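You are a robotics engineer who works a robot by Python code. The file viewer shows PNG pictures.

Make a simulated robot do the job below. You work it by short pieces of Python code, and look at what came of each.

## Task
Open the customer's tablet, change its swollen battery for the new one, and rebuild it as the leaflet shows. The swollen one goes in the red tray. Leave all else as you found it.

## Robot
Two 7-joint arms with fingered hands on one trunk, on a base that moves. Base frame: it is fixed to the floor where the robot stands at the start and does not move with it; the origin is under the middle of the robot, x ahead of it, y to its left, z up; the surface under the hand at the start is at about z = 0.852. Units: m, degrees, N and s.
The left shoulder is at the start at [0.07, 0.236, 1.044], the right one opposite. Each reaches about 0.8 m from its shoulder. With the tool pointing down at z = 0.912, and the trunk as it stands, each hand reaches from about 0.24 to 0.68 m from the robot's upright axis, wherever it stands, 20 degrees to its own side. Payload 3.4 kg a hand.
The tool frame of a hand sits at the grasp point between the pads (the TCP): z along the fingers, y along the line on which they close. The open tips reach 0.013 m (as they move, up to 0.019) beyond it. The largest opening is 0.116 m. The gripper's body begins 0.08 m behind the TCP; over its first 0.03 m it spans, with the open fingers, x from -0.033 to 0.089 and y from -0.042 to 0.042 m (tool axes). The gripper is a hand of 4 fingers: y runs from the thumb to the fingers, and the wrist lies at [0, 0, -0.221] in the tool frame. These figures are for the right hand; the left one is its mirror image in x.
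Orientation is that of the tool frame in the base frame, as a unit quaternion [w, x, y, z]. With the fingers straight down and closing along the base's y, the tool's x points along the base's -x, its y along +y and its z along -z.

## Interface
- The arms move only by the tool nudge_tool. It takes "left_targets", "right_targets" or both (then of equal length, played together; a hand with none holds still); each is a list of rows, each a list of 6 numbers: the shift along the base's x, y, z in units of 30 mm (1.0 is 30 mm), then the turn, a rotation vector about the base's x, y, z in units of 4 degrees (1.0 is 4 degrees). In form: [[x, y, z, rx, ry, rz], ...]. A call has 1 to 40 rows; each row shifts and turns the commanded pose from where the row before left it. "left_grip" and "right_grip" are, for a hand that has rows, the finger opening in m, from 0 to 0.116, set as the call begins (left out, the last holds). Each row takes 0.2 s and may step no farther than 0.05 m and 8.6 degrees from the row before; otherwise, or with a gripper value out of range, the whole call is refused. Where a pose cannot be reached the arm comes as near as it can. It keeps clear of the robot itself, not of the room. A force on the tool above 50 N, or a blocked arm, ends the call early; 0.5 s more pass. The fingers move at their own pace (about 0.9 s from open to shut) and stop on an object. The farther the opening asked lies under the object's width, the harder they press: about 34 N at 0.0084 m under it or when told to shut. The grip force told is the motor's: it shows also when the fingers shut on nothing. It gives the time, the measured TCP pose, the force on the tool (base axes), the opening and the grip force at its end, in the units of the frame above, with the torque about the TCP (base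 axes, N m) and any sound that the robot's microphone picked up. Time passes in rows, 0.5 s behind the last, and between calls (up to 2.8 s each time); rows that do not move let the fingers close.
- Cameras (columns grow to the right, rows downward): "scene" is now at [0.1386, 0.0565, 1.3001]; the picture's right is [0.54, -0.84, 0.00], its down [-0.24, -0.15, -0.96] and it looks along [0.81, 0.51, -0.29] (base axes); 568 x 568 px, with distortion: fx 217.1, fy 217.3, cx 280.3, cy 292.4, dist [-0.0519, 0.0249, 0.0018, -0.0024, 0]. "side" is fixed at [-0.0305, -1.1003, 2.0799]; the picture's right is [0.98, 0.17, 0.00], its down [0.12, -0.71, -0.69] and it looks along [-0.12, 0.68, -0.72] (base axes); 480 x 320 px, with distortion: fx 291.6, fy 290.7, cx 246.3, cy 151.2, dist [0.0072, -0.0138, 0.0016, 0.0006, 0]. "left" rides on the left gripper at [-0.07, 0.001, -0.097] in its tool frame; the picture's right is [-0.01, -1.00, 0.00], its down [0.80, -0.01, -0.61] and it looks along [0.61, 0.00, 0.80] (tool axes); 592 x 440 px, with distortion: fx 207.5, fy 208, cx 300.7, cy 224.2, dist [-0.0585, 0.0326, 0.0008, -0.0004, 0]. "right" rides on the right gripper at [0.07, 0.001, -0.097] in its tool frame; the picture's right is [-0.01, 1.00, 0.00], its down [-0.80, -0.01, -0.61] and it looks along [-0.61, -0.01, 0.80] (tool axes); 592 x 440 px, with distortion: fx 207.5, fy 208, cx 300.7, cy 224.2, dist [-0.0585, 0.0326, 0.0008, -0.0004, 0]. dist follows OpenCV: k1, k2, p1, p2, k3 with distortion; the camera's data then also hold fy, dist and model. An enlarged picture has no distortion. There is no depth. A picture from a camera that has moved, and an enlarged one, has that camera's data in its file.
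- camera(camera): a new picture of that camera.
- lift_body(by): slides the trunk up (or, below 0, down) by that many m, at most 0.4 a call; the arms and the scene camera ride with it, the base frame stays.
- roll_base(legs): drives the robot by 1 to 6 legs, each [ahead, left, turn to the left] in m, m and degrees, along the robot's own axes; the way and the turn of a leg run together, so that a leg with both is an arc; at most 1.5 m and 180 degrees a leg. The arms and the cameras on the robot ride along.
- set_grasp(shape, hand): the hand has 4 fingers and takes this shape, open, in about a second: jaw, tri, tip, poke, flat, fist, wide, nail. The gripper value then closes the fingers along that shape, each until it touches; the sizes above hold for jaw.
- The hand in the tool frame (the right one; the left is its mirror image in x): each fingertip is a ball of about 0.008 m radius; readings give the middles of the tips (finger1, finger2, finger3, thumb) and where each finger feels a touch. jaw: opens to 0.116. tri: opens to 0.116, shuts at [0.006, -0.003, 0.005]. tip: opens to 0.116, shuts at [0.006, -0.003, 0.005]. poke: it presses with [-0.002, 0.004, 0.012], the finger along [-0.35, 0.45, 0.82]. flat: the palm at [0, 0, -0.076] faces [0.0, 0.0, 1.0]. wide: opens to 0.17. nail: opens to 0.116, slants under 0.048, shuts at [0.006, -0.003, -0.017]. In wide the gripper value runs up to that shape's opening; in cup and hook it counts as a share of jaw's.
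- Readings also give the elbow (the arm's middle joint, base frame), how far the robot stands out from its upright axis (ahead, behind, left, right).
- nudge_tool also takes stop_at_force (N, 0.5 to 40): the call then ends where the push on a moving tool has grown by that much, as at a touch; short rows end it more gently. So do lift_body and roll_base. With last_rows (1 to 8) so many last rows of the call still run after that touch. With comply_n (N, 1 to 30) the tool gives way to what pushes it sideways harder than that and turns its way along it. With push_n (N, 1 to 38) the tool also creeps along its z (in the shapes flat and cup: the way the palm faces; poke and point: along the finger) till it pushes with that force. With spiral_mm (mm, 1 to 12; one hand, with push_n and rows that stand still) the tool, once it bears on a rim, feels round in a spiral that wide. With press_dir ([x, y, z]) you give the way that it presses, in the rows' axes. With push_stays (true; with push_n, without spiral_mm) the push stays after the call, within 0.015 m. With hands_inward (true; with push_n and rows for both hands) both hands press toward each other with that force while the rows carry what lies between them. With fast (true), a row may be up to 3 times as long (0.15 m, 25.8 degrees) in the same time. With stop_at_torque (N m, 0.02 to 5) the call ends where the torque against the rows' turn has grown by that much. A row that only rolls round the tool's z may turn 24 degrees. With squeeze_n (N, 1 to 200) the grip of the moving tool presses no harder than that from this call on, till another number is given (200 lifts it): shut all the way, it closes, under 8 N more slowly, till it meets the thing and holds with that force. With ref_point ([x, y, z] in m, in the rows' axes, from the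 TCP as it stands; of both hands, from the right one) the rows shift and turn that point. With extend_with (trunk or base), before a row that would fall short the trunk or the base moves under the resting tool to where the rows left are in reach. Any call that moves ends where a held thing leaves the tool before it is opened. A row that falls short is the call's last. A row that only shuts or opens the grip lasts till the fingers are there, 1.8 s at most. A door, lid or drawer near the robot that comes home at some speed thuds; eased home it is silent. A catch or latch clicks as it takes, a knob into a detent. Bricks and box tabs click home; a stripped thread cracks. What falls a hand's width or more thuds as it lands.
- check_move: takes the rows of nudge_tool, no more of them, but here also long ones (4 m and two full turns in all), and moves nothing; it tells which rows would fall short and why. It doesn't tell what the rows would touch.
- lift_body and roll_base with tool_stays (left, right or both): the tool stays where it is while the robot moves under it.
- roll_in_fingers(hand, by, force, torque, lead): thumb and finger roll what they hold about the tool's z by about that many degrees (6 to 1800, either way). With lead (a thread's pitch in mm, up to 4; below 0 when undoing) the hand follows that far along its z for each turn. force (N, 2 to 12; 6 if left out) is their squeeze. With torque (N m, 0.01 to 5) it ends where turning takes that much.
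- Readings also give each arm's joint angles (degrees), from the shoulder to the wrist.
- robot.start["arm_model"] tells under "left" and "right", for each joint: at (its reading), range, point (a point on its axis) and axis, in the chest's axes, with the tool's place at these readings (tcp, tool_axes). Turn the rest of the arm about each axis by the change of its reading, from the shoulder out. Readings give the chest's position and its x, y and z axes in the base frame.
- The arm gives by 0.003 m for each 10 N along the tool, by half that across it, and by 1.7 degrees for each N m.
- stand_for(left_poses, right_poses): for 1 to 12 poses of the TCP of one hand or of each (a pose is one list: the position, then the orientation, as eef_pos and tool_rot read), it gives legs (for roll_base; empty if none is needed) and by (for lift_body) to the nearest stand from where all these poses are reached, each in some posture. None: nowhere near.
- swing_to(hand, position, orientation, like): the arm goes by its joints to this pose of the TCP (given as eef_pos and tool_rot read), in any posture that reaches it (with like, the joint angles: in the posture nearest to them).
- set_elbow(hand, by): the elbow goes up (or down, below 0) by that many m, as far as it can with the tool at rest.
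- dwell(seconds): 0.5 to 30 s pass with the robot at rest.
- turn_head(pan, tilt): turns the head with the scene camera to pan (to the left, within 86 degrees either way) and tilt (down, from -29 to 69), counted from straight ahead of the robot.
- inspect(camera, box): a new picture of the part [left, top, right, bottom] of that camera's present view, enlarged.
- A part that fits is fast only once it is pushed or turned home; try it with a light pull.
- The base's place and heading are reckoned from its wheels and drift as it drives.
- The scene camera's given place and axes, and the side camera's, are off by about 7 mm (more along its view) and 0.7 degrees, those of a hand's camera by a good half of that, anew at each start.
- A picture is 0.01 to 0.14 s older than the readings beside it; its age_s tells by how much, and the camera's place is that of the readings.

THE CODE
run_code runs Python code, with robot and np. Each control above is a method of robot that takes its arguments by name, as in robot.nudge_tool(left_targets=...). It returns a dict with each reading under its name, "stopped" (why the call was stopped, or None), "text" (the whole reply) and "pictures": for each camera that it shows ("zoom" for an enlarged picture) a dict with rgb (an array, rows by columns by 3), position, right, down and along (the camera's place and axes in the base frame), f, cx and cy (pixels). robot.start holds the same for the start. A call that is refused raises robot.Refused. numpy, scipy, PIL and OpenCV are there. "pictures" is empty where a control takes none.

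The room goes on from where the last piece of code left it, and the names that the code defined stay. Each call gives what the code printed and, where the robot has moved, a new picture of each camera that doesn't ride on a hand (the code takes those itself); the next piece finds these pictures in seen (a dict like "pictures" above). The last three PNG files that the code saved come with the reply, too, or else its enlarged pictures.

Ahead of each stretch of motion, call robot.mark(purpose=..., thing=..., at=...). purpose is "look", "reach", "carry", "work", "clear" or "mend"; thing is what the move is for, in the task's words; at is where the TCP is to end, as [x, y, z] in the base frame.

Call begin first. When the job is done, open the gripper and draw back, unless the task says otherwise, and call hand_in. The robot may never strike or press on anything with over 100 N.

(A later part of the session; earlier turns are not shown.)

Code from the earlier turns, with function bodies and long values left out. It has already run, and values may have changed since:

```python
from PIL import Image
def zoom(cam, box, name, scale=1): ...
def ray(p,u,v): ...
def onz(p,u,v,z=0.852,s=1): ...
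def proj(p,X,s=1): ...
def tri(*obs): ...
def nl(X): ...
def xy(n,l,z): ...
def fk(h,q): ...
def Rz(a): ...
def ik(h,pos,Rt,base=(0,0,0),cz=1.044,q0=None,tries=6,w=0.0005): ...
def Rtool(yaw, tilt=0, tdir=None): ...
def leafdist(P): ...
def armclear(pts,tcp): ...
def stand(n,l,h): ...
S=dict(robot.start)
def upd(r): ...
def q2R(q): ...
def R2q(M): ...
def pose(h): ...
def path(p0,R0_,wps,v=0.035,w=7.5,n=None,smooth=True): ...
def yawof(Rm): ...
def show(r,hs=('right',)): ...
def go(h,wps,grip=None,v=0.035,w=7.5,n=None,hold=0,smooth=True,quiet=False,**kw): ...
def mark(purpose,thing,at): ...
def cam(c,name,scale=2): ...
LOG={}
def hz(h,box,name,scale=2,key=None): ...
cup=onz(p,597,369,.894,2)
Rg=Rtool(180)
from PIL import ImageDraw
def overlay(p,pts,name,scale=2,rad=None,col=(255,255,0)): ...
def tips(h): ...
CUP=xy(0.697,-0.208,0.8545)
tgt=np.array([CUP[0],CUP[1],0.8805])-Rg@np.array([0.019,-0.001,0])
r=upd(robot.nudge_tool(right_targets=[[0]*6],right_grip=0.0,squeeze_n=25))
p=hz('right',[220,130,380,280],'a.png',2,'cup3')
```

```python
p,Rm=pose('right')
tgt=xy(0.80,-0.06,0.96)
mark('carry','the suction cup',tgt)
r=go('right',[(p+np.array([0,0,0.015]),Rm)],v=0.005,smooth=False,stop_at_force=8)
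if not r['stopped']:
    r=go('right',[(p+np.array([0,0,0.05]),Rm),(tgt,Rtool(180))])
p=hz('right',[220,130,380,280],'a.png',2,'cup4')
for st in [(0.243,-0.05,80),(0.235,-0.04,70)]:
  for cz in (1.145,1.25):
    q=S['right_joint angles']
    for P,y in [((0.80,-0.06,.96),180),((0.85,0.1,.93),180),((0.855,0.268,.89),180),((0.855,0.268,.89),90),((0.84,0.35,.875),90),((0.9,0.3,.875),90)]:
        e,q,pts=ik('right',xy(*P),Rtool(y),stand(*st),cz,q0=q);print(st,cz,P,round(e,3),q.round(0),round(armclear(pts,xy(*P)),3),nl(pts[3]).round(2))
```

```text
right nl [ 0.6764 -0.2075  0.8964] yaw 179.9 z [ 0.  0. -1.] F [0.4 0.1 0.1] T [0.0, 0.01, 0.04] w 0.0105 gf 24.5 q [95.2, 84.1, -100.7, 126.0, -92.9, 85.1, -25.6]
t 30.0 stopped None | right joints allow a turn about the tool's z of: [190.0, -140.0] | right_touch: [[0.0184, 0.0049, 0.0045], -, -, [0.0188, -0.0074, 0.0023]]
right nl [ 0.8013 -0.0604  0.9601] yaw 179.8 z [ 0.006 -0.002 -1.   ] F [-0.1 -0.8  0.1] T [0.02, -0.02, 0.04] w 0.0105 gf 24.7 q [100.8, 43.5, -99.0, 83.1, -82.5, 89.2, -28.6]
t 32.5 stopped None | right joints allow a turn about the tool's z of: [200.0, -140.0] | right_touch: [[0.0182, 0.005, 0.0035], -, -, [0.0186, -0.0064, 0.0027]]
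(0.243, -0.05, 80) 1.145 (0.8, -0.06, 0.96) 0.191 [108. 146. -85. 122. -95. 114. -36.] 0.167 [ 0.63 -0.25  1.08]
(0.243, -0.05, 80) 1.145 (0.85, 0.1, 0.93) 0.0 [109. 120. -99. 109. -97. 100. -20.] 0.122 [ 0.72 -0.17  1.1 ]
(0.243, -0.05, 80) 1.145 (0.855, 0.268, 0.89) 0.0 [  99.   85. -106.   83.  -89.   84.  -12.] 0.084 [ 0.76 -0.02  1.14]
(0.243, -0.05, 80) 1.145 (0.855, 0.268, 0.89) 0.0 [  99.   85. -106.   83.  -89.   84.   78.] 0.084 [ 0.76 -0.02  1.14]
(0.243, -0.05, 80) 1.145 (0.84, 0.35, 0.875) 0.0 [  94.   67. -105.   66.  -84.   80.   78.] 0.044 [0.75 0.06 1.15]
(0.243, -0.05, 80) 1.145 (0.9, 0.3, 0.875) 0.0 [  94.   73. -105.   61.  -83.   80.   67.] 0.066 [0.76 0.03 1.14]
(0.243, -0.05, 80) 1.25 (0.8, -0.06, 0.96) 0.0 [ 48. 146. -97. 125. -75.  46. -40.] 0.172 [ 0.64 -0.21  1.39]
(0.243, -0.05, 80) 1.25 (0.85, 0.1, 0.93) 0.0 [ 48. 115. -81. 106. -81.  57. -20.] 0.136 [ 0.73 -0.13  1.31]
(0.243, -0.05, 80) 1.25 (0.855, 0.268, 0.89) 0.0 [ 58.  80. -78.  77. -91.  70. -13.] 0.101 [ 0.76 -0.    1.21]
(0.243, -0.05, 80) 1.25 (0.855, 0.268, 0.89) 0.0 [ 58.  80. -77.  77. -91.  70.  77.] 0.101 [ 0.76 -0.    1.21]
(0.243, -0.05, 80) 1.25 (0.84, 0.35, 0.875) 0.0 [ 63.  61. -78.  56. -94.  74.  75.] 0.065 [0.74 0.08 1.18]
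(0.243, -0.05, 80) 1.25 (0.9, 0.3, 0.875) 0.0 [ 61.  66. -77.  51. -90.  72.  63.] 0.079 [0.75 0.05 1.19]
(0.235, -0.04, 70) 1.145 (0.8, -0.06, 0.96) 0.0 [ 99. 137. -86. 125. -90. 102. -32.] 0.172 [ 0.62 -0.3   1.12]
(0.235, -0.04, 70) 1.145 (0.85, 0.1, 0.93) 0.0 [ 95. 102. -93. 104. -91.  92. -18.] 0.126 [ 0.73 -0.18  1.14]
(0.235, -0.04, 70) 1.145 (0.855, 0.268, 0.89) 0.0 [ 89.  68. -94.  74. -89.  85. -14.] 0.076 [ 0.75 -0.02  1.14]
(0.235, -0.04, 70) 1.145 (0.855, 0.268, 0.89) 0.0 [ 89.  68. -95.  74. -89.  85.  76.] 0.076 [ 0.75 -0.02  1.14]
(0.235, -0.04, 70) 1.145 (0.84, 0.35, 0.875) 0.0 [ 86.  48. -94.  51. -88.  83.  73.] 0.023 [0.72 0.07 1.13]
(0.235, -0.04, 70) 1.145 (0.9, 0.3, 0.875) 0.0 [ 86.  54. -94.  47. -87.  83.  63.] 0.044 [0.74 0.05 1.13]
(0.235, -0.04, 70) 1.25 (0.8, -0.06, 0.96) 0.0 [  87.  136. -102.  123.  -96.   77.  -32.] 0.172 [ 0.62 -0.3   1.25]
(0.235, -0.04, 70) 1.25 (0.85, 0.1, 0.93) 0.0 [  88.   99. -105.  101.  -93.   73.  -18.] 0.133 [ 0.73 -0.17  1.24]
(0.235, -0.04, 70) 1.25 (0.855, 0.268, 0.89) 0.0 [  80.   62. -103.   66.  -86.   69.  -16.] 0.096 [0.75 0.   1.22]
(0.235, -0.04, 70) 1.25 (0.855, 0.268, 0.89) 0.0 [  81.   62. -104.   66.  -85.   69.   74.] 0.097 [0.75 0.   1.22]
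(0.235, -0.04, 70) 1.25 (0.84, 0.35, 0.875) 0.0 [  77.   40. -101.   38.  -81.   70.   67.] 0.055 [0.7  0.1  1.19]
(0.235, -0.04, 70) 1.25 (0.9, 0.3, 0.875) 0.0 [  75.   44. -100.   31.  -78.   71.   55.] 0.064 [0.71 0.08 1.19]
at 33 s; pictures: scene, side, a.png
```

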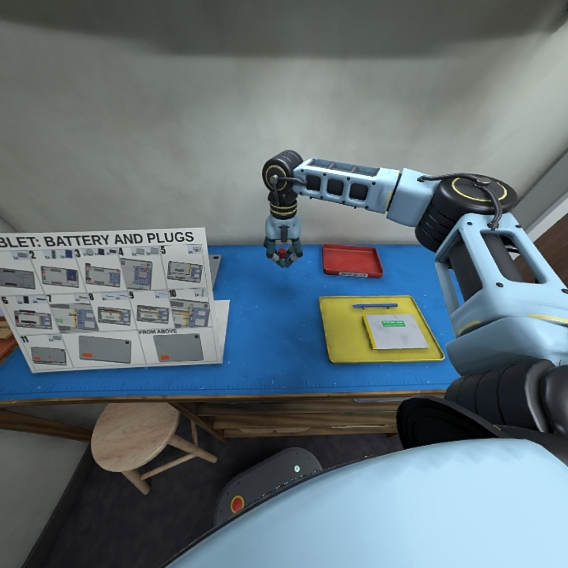

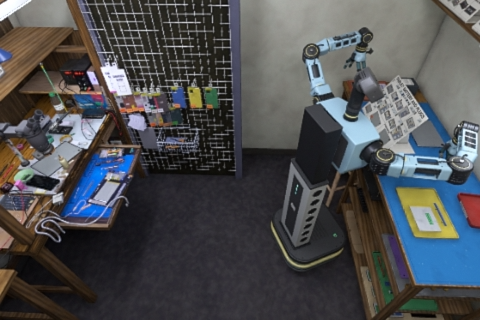

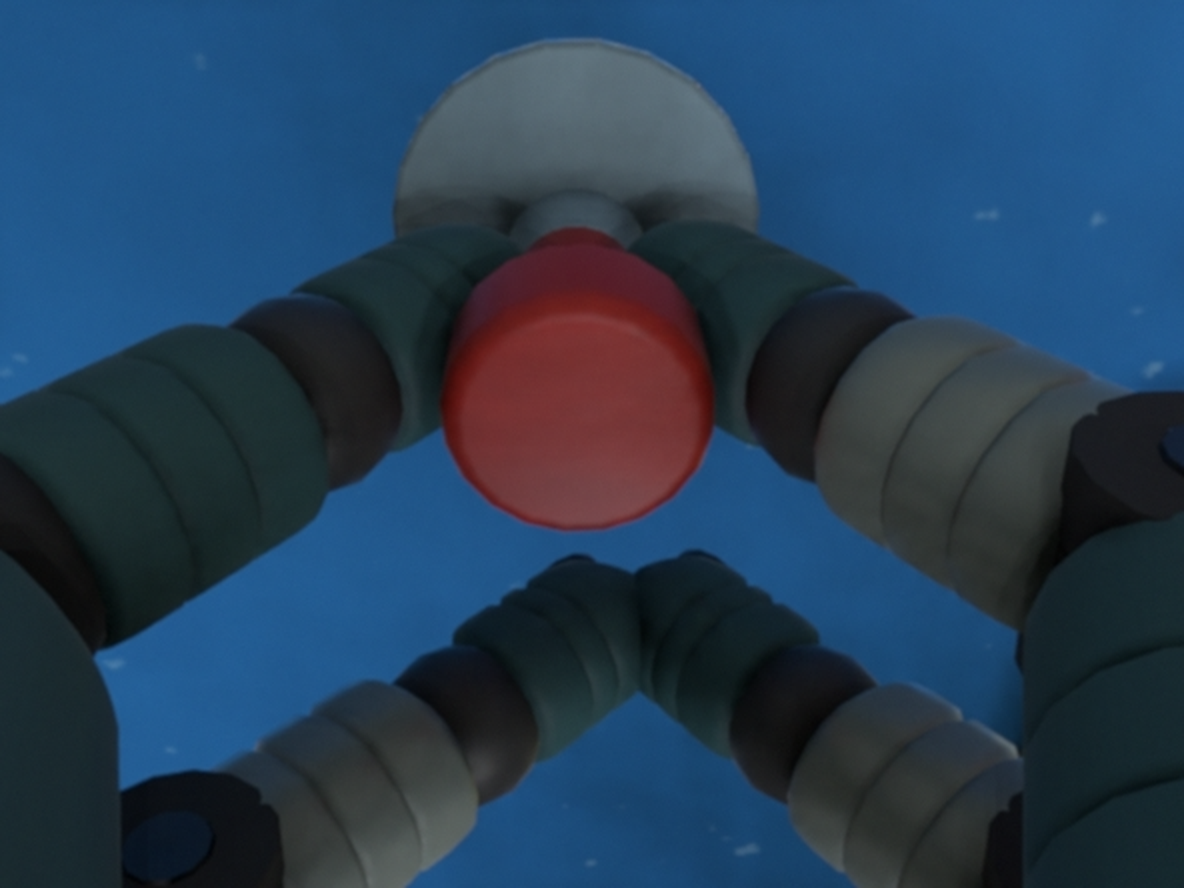

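```python
def leg_to(st):
    bx,by,bh=S['robot x, y, heading'];d=Rz(bh)[:2,:2].T@(np.array(st[:2])-[bx,by]);th=np.radians(st[2]-bh)
    M=np.eye(2) if abs(th)<1e-4 else np.array([[np.sin(th),-(1-np.cos(th))],[1-np.cos(th),np.sin(th)]])/th
    al=np.linalg.solve(M,d);return [float(al[0]),float(al[1]),float(st[2]-bh)]
mark('carry','the suction cup',xy(0.855,0.268,0.92))
r=upd(robot.lift_body(by=0.13,tool_stays='right'));show(r)
r=upd(robot.roll_base(legs=[leg_to(stand(0.234,-0.04,72))],tool_stays='right'));show(r);print(S['robot x, y, heading'],S['chest position'],nl(np.array(S['right_elbow'])))
r=upd(robot.turn_head(pan=-62,tilt=50))
LOG['h1']=cam('right','a.png')
p3=zoom('side',[230,60,480,280],'b.png',2)
```

```text
right nl [ 0.8013 -0.0603  0.9603] yaw 179.8 z [ 0.006 -0.002 -1.   ] F [-0.5 -0.6  0.3] T [0.02, 0.03, -0.02] w 0.0105 gf 25.0 q [88.3, 41.5, -104.2, 80.4, -89.2, 74.5, -28.5]
t 35.0 stopped None | right_touch: [[0.0176, 0.0051, 0.0032], -, -, [0.0194, -0.008, 0.0034]]
right nl [ 0.8016 -0.0566  0.9605] yaw 180.5 z [ 0.01  -0.001 -1.   ] F [ 0.  -0.3 -0.3] T [0.0, -0.04, 0.03] w 0.0098 gf 24.9 q [85.5, 138.0, -106.5, 120.9, -97.7, 71.2, -34.4]
t 42.4 stopped None | right_touch: [[0.0192, 0.005, 0.0032], -, -, [0.0187, -0.0076, 0.0029]]
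[0.2322, 0.0024, 82.2] [0.2343, 0.0016, 1.2752] [ 0.6182 -0.2793  1.2834]
at 44 s; pictures: scene, side, a.png, b.png
```

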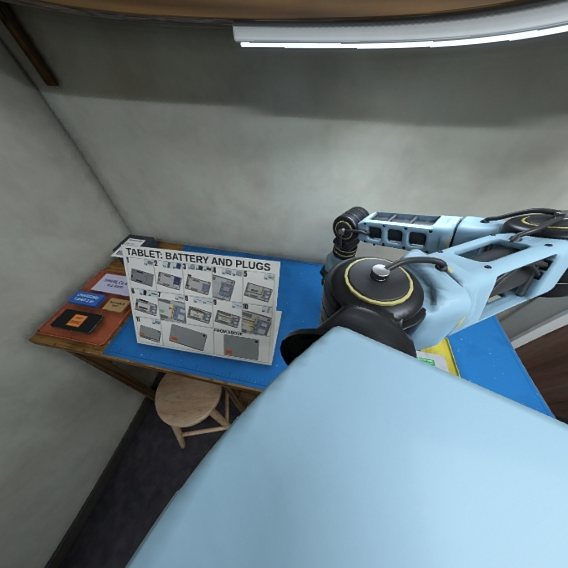

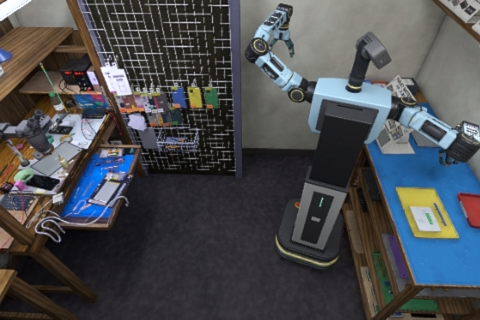

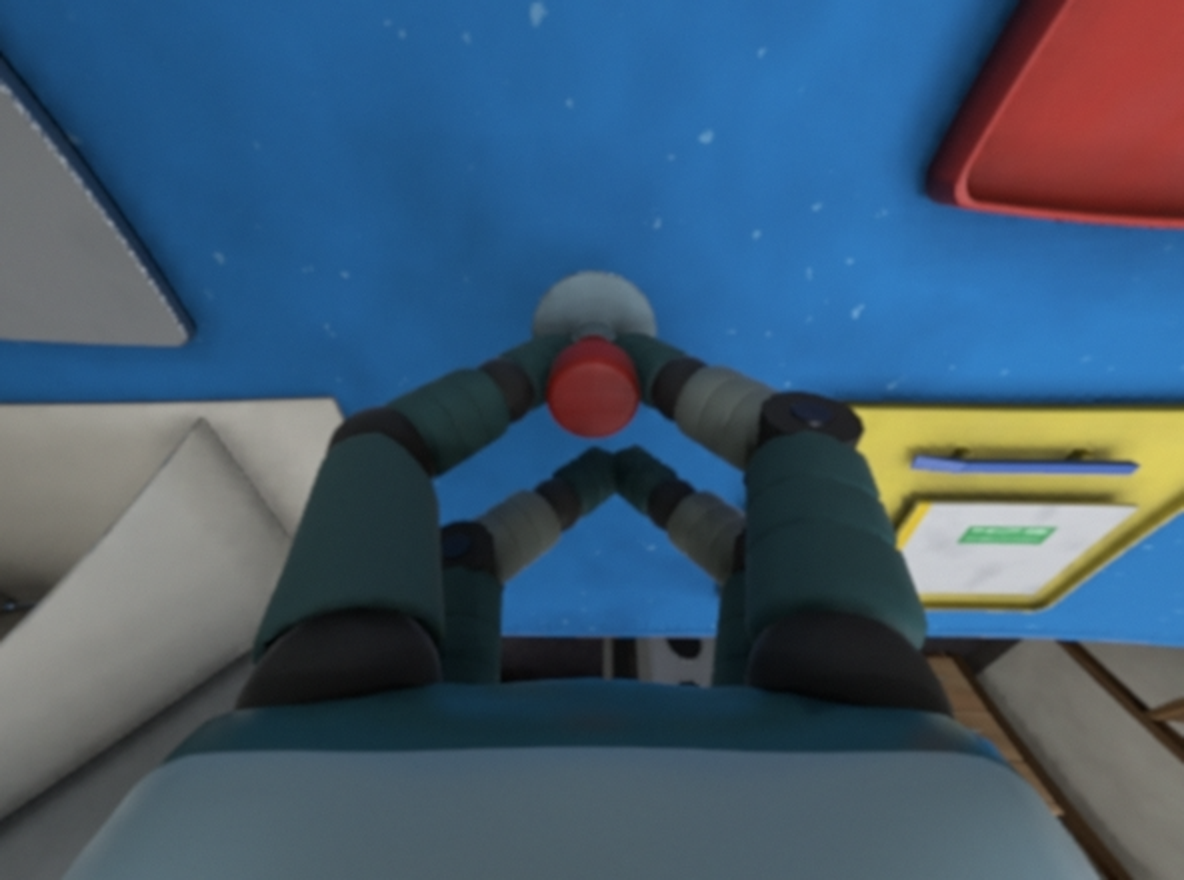

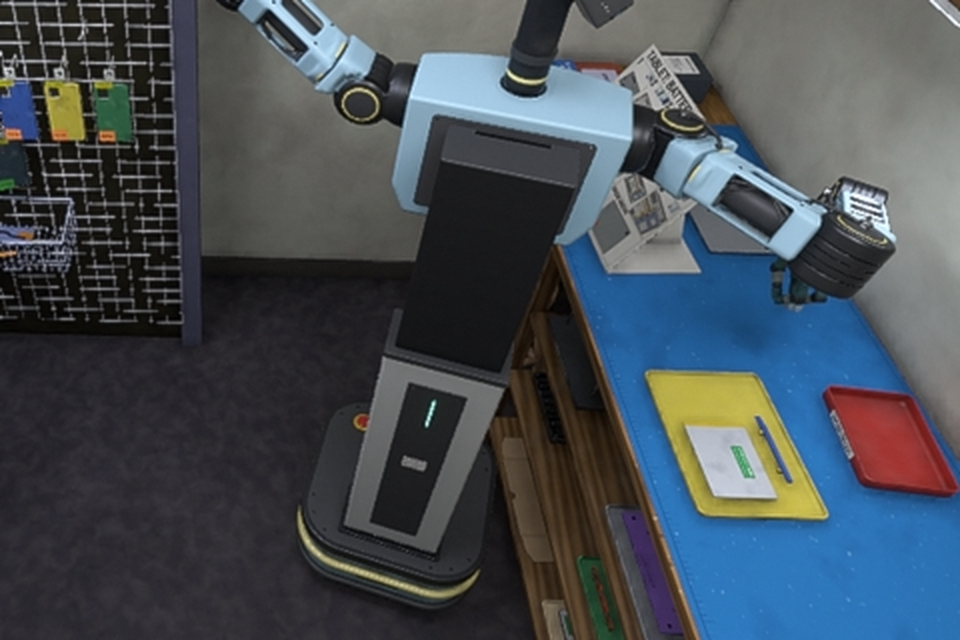

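```python
p=LOG['h1'];print('leaf',nl(onz(p,333,399,.853,2)),'tab',nl(onz(p,195,347,.862,2)),nl(onz(p,0,341,.862,2)),nl(onz(p,0,75,.862,2)))
tgt=xy(0.855,0.268,0.925)
wps=[(xy(0.86,0.06,0.95),Rg),(tgt,Rg)]
q=S['right_joint angles']
for P,Rt in wps:
    e,q,pts=ik('right',P,Rt,S['robot x, y, heading'],S['chest position'][2],q0=q);print(e,q.round(0),armclear(pts,P),nl(pts[3]))
print(robot.check_move(right_targets=path(*pose('right'),wps))['text'])
r=go('right',wps);print(nl(np.array(S['right_elbow'])),leafdist(np.array(S['right_elbow'])))
LOG['h2']=cam('right','a.png')
p3=zoom('side',[370,70,470,170],'b.png',2)
```

```text
leaf [0.7528 0.0986 0.853 ] tab [0.7885 0.1507 0.862 ] [0.7893 0.2359 0.862 ] [0.8822 0.1475 0.862 ]
3.940796254338364e-06 [  89.  110. -107.  102.  -94.   72.  -26.] 0.15156279874695133 [ 0.7098 -0.1878  1.2659]
8.044780146322194e-06 [  83.   69. -105.   70.  -85.   69.  -16.] 0.1193682856004695 [0.7469 0.0031 1.2516]
every row is in reach
right fingertips at the last pose, as now bent (base frame): [[0.819, 0.4, 0.92], [0.782, 0.393, 0.922], [0.78, 0.403, 0.923], [0.816, 0.421, 0.921]]
right nl [0.8562 0.2681 0.9252] yaw 179.9 z [ 0.002 -0.004 -1.   ] F [-0.7  0.3 -1.6] T [0.0, -0.01, 0.01] w 0.0097 gf 25.2 q [86.7, 68.3, -110.1, 70.7, -83.3, 67.8, -16.3]
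t 46.6 stopped None | right joints allow a turn about the tool's z of: [190.0, -150.0] | right_touch: [[0.0186, 0.0052, 0.0029], -, -, [0.0191, -0.0076, 0.0029]]
[0.7488 0.003  1.259 ] 0.166761313764563
at 47 s; pictures: scene, side, a.png, b.png
```

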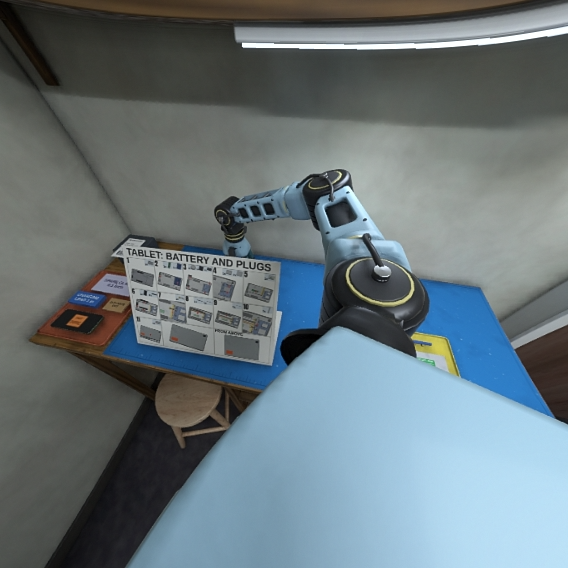

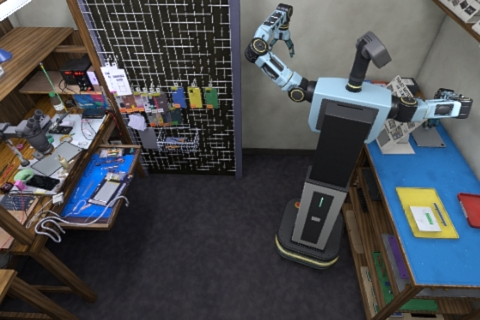

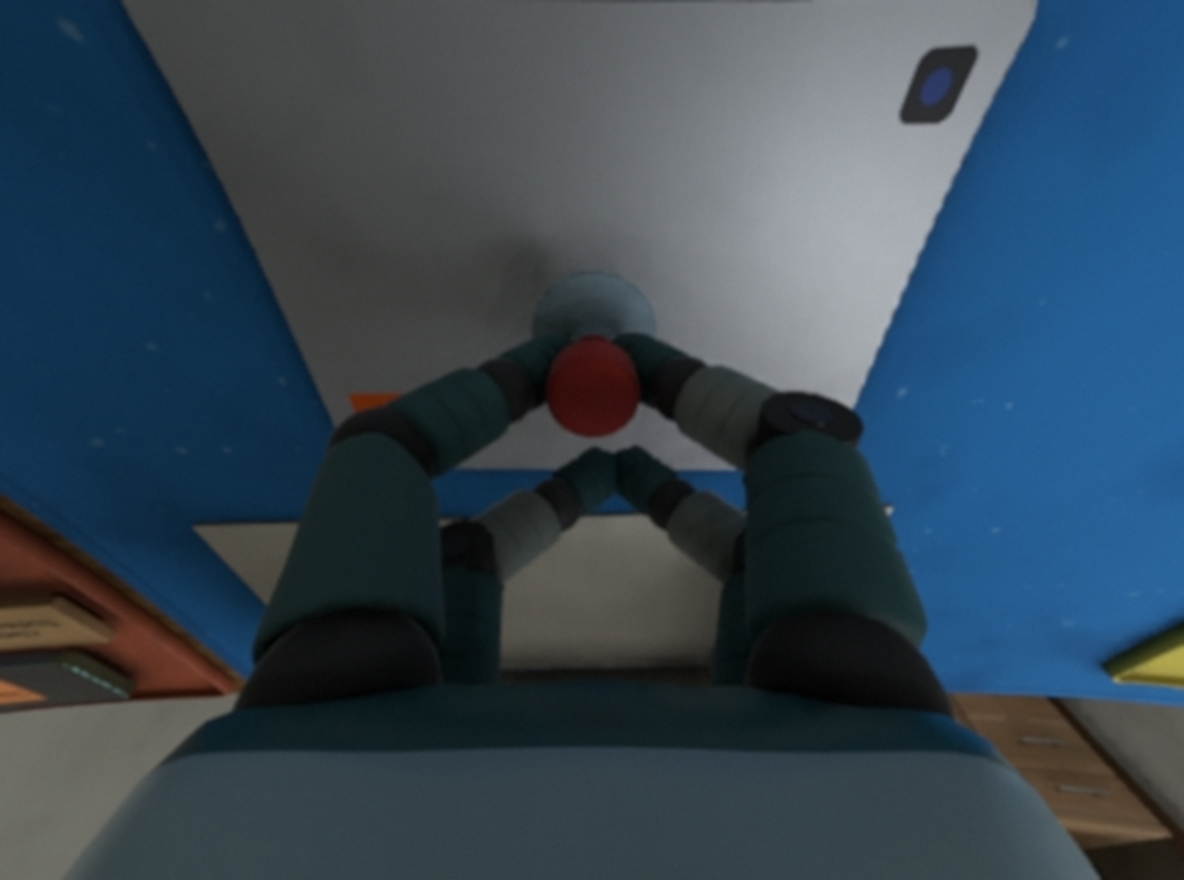

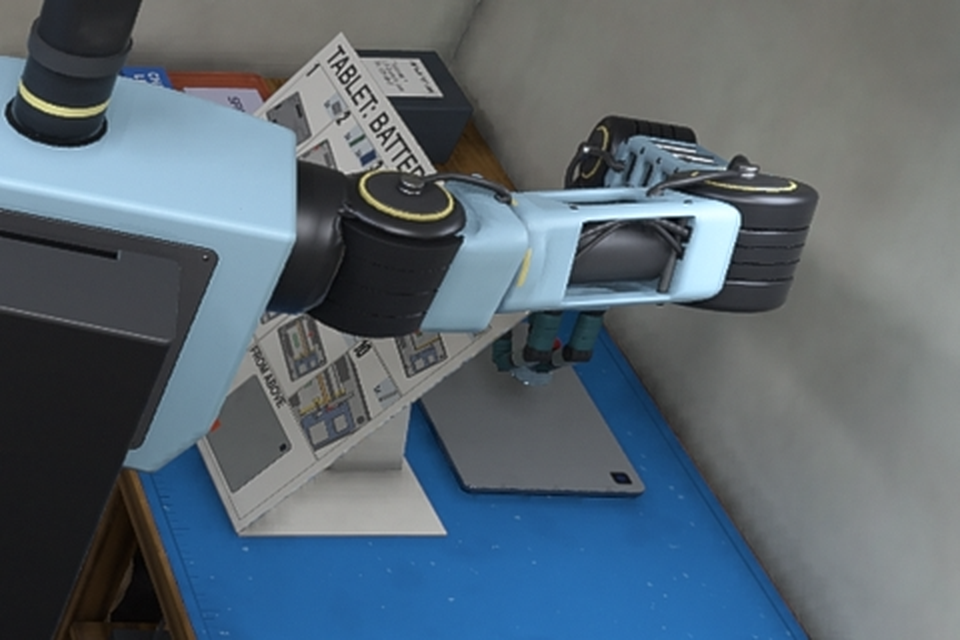

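```python
p=LOG['h2']
E={k:nl(onz(p,*uv,.862,2)) for k,uv in dict(l1=(125,5),l2=(330,420),r1=(1033,25),r2=(862,400),n1=(460,470),n2=(730,471),f1=(600,0),lens=(937,86)).items()}
for k in E: print(k,E[k])
lc=(E['l1'][1]+E['l2'][1]+E['r1'][1]+E['r2'][1])/4
ctr=xy((E['n1'][0]+E['n2'][0])/2+0.084-0.001,lc-0.0007,0.862);print(nl(ctr))
tgt=np.array([ctr[0],ctr[1],0.862+0.0265])-Rg@np.array([0.0195,-0.001,0])
mark('work','the suction cup onto the back cover',tgt)
r=go('right',[(tgt+np.array([0,0,0.006]),Rg)],v=0.012)
r=go('right',[(tgt-np.array([0,0,0.012]),Rg)],v=0.002,smooth=False,stop_at_force=3)
r=upd(robot.nudge_tool(right_targets=[[0]*6]*7,push_n=14));show(r)
p=hz('right',[220,130,380,280],'a.png',2,'cup5')
```

```text
l1 [0.9514 0.3915 0.862 ]
l2 [0.8227 0.3954 0.862 ]
r1 [0.9472 0.1499 0.862 ]
r2 [0.8306 0.1498 0.862 ]
n1 [0.7916 0.3404 0.862 ]
n2 [0.7892 0.2032 0.862 ]
f1 [0.9562 0.2673 0.862 ]
lens [0.9374 0.1681 0.862 ]
[0.8734 0.2709 0.862 ]
right nl [0.8523 0.2697 0.8948] yaw 180.0 z [-0.002  0.004 -1.   ] F [-0.8 -0.1 -0.6] T [0.01, 0.0, 0.04] w 0.0097 gf 25.3 q [82.4, 66.0, -110.2, 67.9, -82.0, 63.3, -17.0]
t 47.7 stopped None | right joints allow a turn about the tool's z of: [190.0, -150.0] | right_touch: [[0.0194, 0.0051, 0.0029], -, -, [0.0188, -0.0061, 0.0036]]
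right nl [0.8532 0.2708 0.8846] yaw 179.9 z [ 0.     0.004 -1.   ] F [0.5 0.2 0.8] T [-0.02, 0.0, 0.03] w 0.0097 gf 25.3 q [81.0, 65.2, -110.1, 66.6, -81.7, 62.2, -17.5]
t 49.7 stopped stopped in row 7 (right hand): the force on the tool changed by as much as was asked; the commanded pose now lies on the row's line, as far along as the tool got | right joints allow a turn about the tool's z of: [190.0, -150.0] | stopped in row 7 (right hand): the force on the tool changed by as much as was asked; the commanded pose now lies on the row's line, as far along as the tool got | right_touch: [[0.0186, 0.0044, 0.0033], -, -, [0.0196, -0.0081, 0.0031]]
right nl [0.8539 0.2703 0.8839] yaw 179.9 z [ 0.007  0.007 -1.   ] F [ 2.2 -0.5 13.8] T [0.01, -0.27, -0.02] w 0.0099 gf 25.1 q [80.5, 64.7, -110.1, 66.0, -81.8, 61.6, -17.4]
t 51.4 stopped None | right joints allow a turn about the tool's z of: [190.0, -150.0] | right_touch: [[0.0187, 0.0035, 0.0028], -, -, [0.0197, -0.007, 0.0028]]
at 51 s; pictures: scene, side, a.png
```

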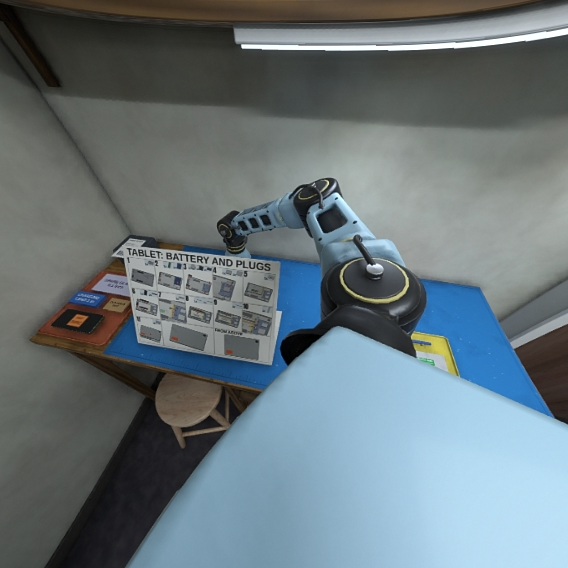

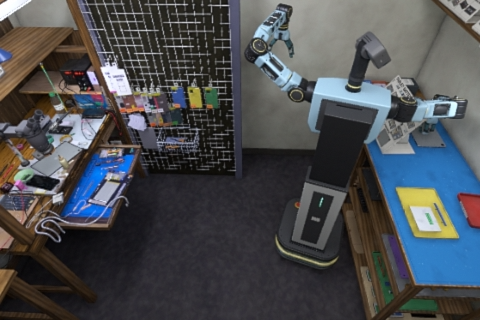

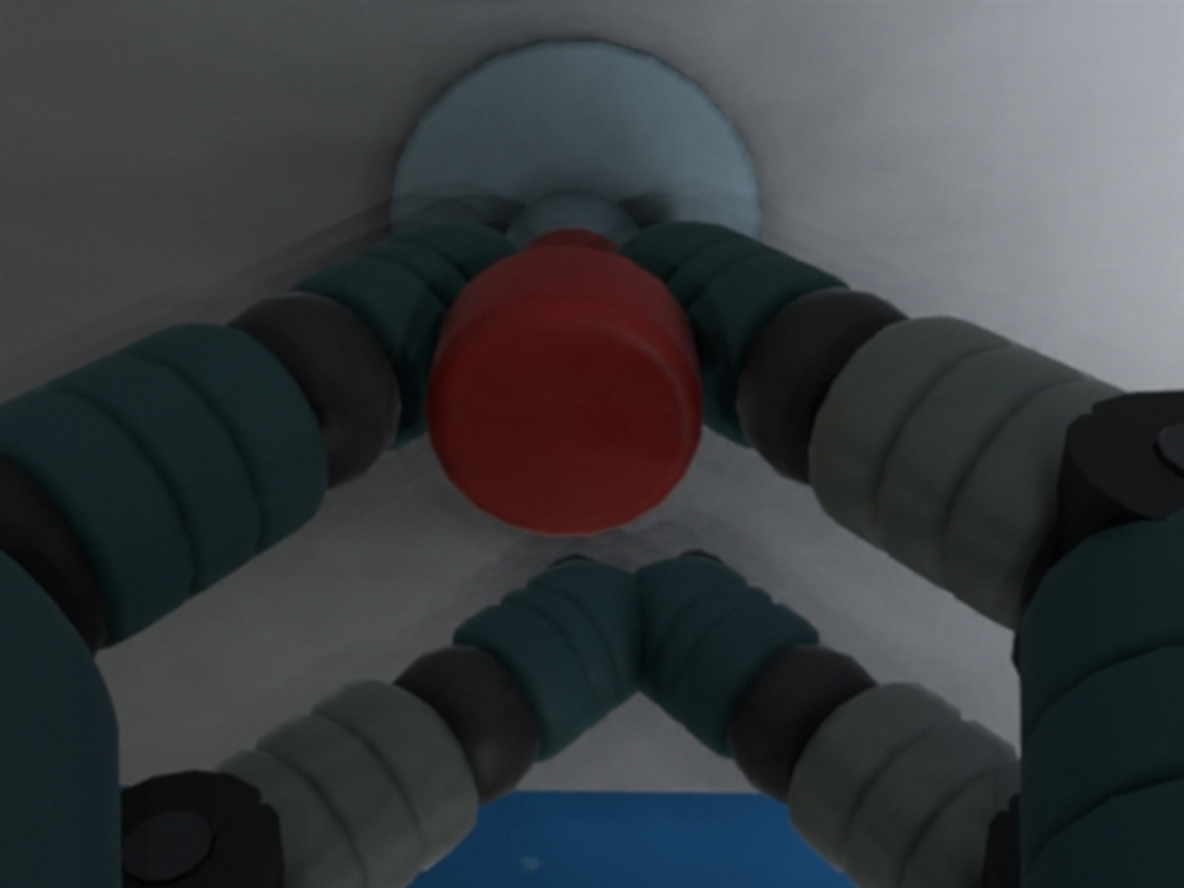

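```python
def rel(h,d,n=1,hold=0,grip=None,rot=(0,0,0),quiet=False,**kw):
    rows=[[float(x) for x in np.r_[np.array(d)/n/0.03,np.array(rot)/n/4]]]*n+[[0]*6]*hold
    a={h+'_targets':rows}
    if grip is not None:a[h+'_grip']=grip
    r=upd(robot.nudge_tool(**a,**kw))
    if not quiet: show(r,(h,))
    return r
def show(r,hs=('right',)):
    for h in hs:
        p,Rm=pose(h)
        print(h,'nl',nl(p).round(4),'yaw %.1f'%yawof(Rm),'z',nl(Rm[:,2]).round(3),'F',nl(np.array(S[h+'_force'])).round(1),'T',S[h+'_wrist_torque'],'w',S[h+'_gripper_width'],'gf',S[h+'_grasp_force'],'q',[int(x) for x in S[h+'_joint angles']])
    ex=[l for l in r['text'].split('\n') if ('touch' in l or 'mean' in l) or not any(l.startswith(k) for k in('left_','right_','trunk travel','robot x','stands out','chest ','head pan','t:','right joints allow','left joints allow'))]
    print('  t',S['t'],' | '.join(ex))
p,Rm=pose('right')
mark('work','the back cover',p+np.array([0,0,0.01]))
r=rel('right',[0,0,0.007],4,hold=2)
if S['right_force'][2]>-9: r=rel('right',[0,0,0.004],3,hold=2)
LOG['h3']=cam('right','a.png')
p3=zoom('side',[400,115,450,150],'b.png',2)
```

```text
right nl [0.853  0.2702 0.8844] yaw 180.0 z [-0.002  0.004 -1.   ] F [-0.4 -0.3 -0.4] T [-0.03, -0.01, 0.0] w 0.0097 gf 24.9 q [80, 65, -109, 66, -81, 62, -17]
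  t 52.6 left_mean force: [0.23, 0.03, 0.21] | right_mean force: [-0.95, -0.38, 1.13] | right_touch: [[0.0194, 0.0044, 0.0034], -, -, [0.0193, -0.0088, 0.0029]]
right nl [0.8537 0.2706 0.8899] yaw 179.9 z [-0.002  0.004 -1.   ] F [-0.8  0.  -1.1] T [-0.02, 0.0, 0.02] w 0.0099 gf 24.7 q [81, 65, -109, 67, -81, 62, -17]
  t 53.7 left_mean force: [0.02, 0.21, 0.02] | right_mean force: [-0.18, -0.5, -1.04] | right_touch: [[0.0185, 0.0049, 0.0031], -, -, [0.0194, -0.008, 0.0028]] | heard: pop
at 54 s; pictures: scene, side, a.png, b.png
```

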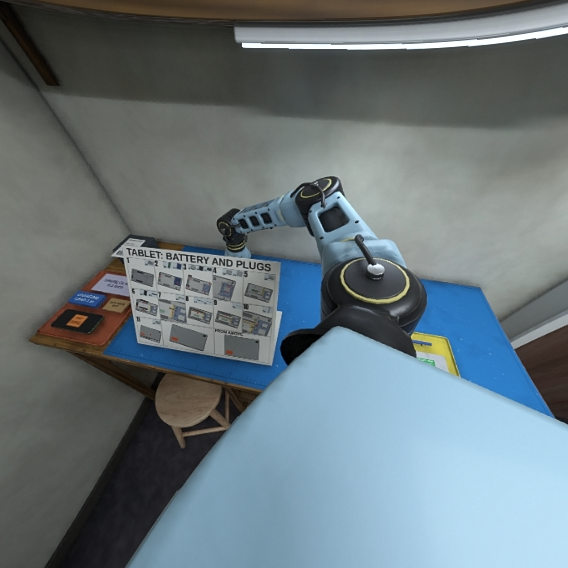

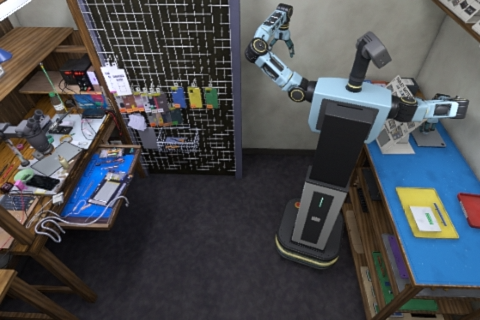

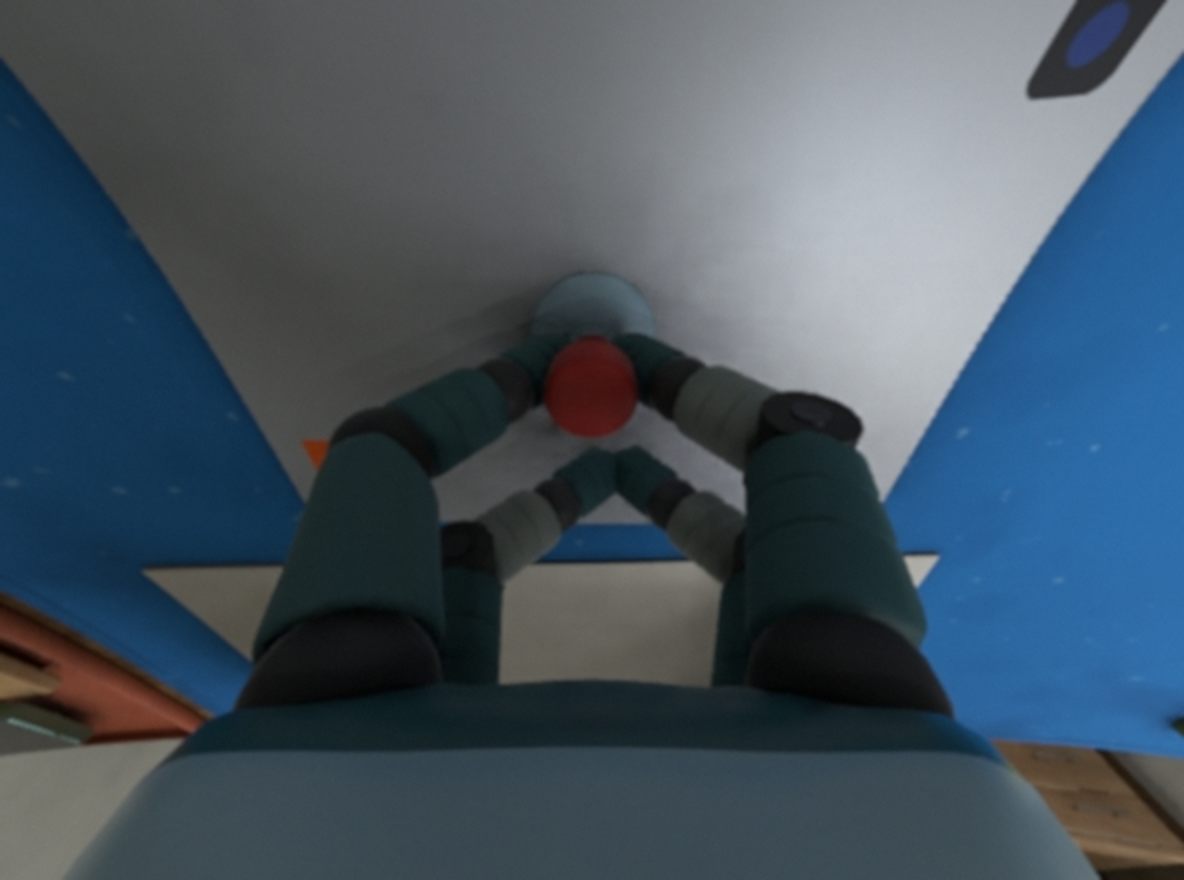

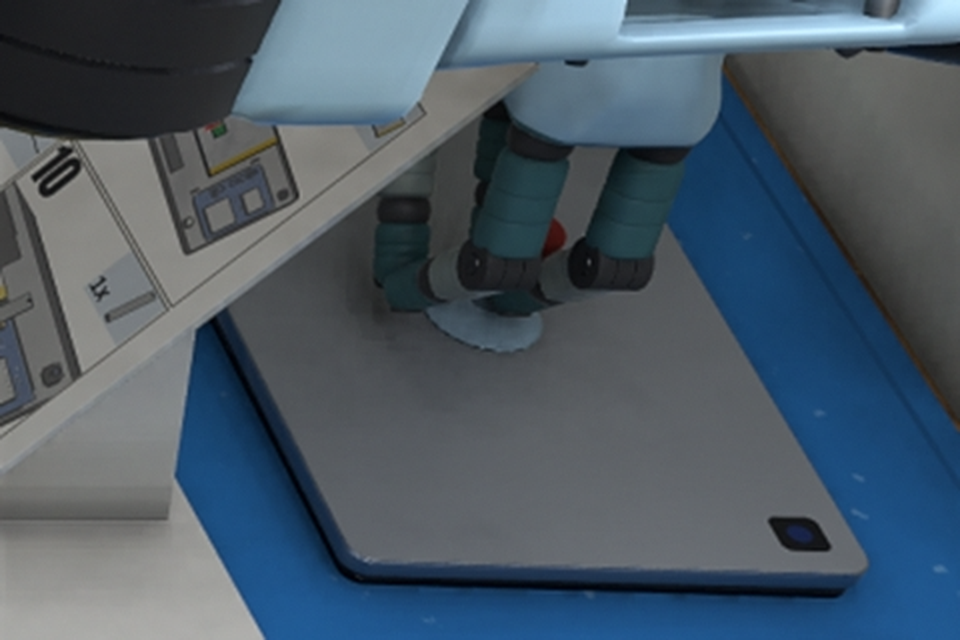

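```python
COVER_HOME=pose('right');print(COVER_HOME)
def wp(cn,cl,z,y):
    Rt=Rtool(y);return (xy(cn,cl,z)-Rt@np.array([0.0195,-0.001,0]),Rt)
for yend in (90,270):
    s=1 if yend==270 else -1
    wps=[wp(0.874,0.27,0.925,180),wp(0.88,0.02,0.93,180),wp(0.86,-0.025,0.93,180+s*45),wp(0.78,-0.035,0.92,180+s*85),wp(0.645,-0.035,0.90,yend),wp(0.645,-0.035,0.878,yend)]
    rows=path(*pose('right'),wps,v=0.04);print(len(rows))
    print(robot.check_move(right_targets=rows)['text'])
    q=S['right_joint angles']
    for P,Rt in wps:
        e,q,pts=ik('right',P,Rt,S['robot x, y, heading'],S['chest position'][2],q0=q);print(round(e,3),q.round(0),round(armclear(pts,P),3),nl(pts[3]))
```

```text
(array([0.7973, 0.4078, 0.8899]), array([[ 0.9866,  0.1634, -0.0023],
       [ 0.1634, -0.9866,  0.0038],
       [-0.0017, -0.0041, -1.    ]]))
26
every row is in reach
right fingertips at the last pose, as now bent (base frame): [[0.632, 0.07, 0.874], [0.625, 0.108, 0.875], [0.634, 0.109, 0.876], [0.653, 0.074, 0.873]]
0.0 [  86.   68. -109.   70.  -83.   68.  -17.] 0.121 [0.7467 0.0059 1.2562]
0.0 [  80.  115. -106.  102.  -91.   65.  -30.] 0.164 [ 0.6988 -0.2042  1.2817]
0.0 [  80.  121. -107.  107.  -93.   64.   13.] 0.167 [ 0.6789 -0.2282  1.2871]
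0.0 [  80.  128. -112.  122. -101.   62.   63.] 0.122 [ 0.6536 -0.2524  1.2884]
0.08 [  15.  121.  -81.  143. -127.   29.  119.] 0.102 [ 0.7065 -0.1405  1.3896]
0.0 [  17.  116.  -85.  142. -137.   32.  127.] 0.103 [ 0.7153 -0.1436  1.3667]
26
every row is in reach
right fingertips at the last pose, as now bent (base frame): [[0.652, 0.072, 0.874], [0.659, 0.035, 0.875], [0.649, 0.033, 0.876], [0.631, 0.069, 0.873]]
0.0 [  86.   68. -109.   70.  -83.   68.  -17.] 0.121 [0.7467 0.0059 1.2562]
0.0 [  80.  115. -106.  102.  -91.   65.  -30.] 0.164 [ 0.6988 -0.2042  1.2817]
0.0 [  78.  125. -107.  107.  -91.   62.  -81.] 0.186 [ 0.6667 -0.2403  1.2931]
0.0 [  73.  133. -110.  122.  -98.   56. -113.] 0.157 [ 0.6373 -0.2622  1.3134]
0.078 [ 55. -22. 117. 143. 139.  96. 126.] 0.12 [0.4633 0.1809 1.1151]
0.0 [ 59. -22. 123. 142. 142.  89. 123.] 0.119 [0.4643 0.1887 1.1265]
at 54 s; pictures: scene, side
```

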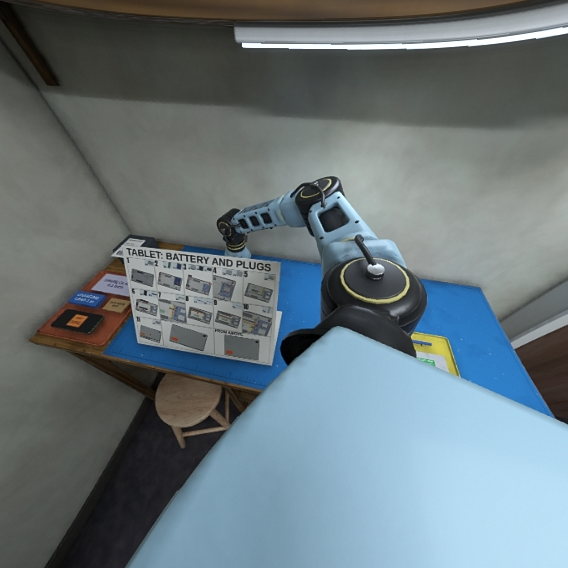

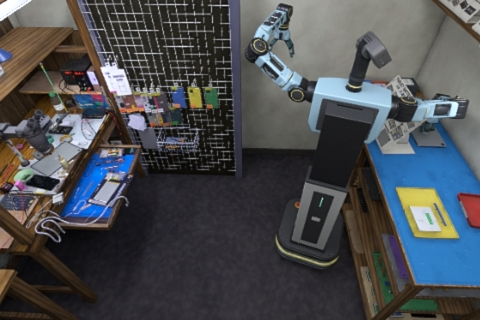

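```python
wps=[wp(0.874,0.271,0.93,180),wp(0.885,0.02,0.935,180),wp(0.875,-0.025,0.935,140),wp(0.79,-0.035,0.925,95),wp(0.655,-0.035,0.90,91)]
mark('carry','the back cover',wp(0.655,-0.035,0.88,91)[0])
r=go('right',wps,v=0.025,w=5.5)
LOG['c1']=cam('right','a.png')
p3=zoom('side',[400,105,450,150],'b.png',2)
print(nl(np.array(S['right_elbow'])))
```

```text
right nl [ 0.6541 -0.0155  0.9005] yaw 91.4 z [ 0.     0.003 -1.   ] F [-0.4  0.2 -1.5] T [0.0, 0.02, 0.02] w 0.0101 gf 25.8 q [74, 131, -123, 143, -123, 55, 91]
  t 61.8 right_touch: [[0.0193, 0.0047, 0.0024], -, -, [0.0198, -0.0075, 0.0028]]
[ 0.6401 -0.2628  1.3064]
at 62 s; pictures: scene, side, a.png, b.png
```

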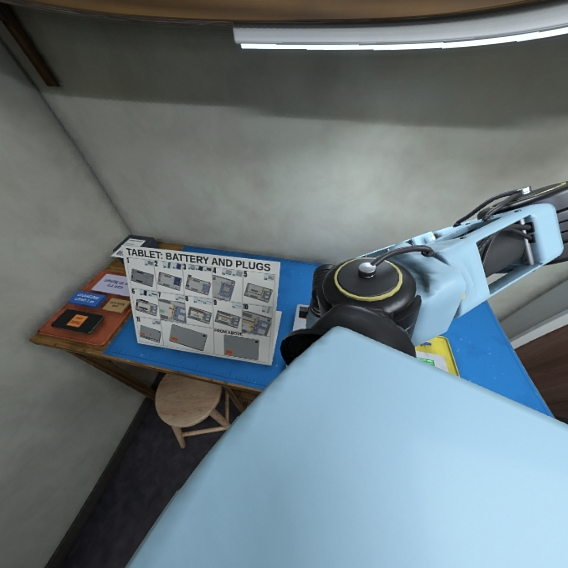

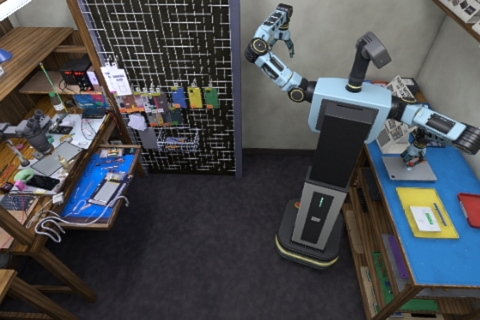

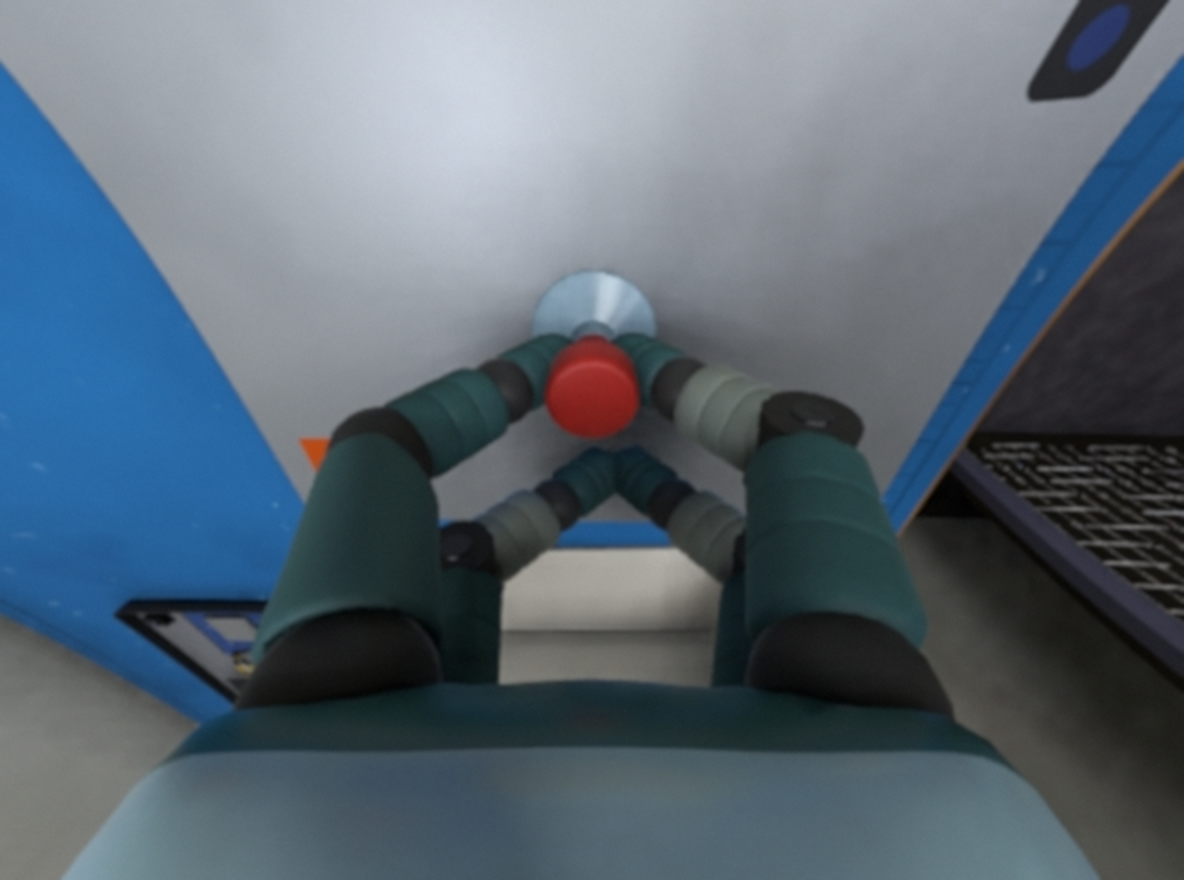

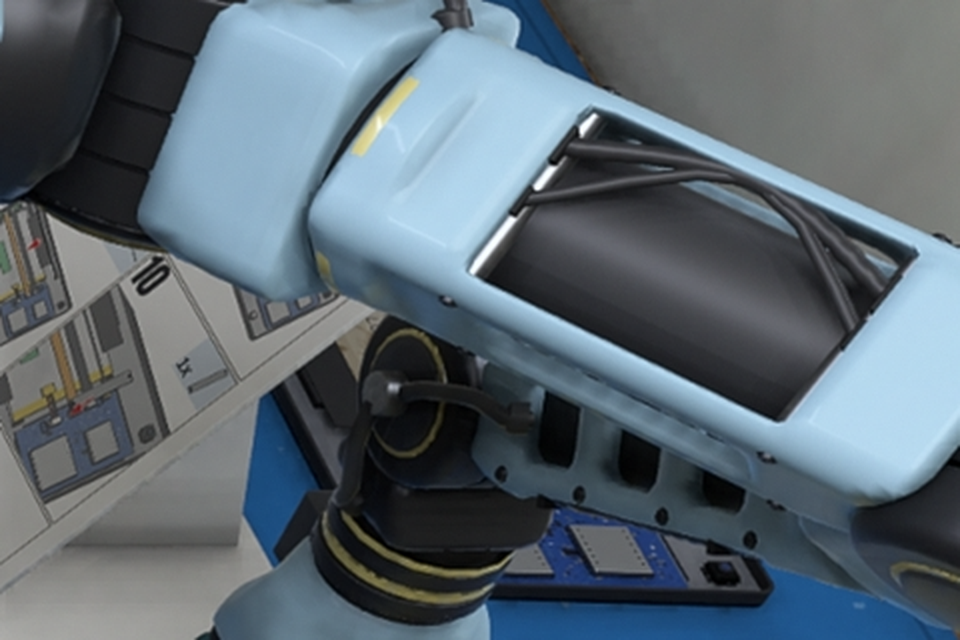

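```python
r=rel('right',[0,0,-0.01],2,quiet=True)
r=rel('right',[0,0,-0.016],8,stop_at_force=2.5)
COVER_PARK=pose('right');LOG['c2']=cam('right','a.png');LOG['c2']['pose']=COVER_PARK
hz('right',[220,130,380,280],'b.png',2,'cup6')
p3=zoom('side',[370,140,470,210],'c.png',2)
```

```text
right nl [ 0.6553 -0.0172  0.8822] yaw 91.4 z [-0.    -0.006 -1.   ] F [ 0.7 -0.5 -0.7] T [0.04, -0.01, -0.05] w 0.0104 gf 25.4 q [75, 127, -127, 141, -126, 53, 94]
  t 64.8 right_touch: [[0.019, 0.0048, 0.003], -, -, [0.0184, -0.0065, 0.0036]] | stopped in row 7 (right hand): the force on the tool changed by as much as was asked; the commanded pose now lies on the row's line, as far along as the tool got
at 65 s; pictures: scene, side, a.png, b.png, c.png
```

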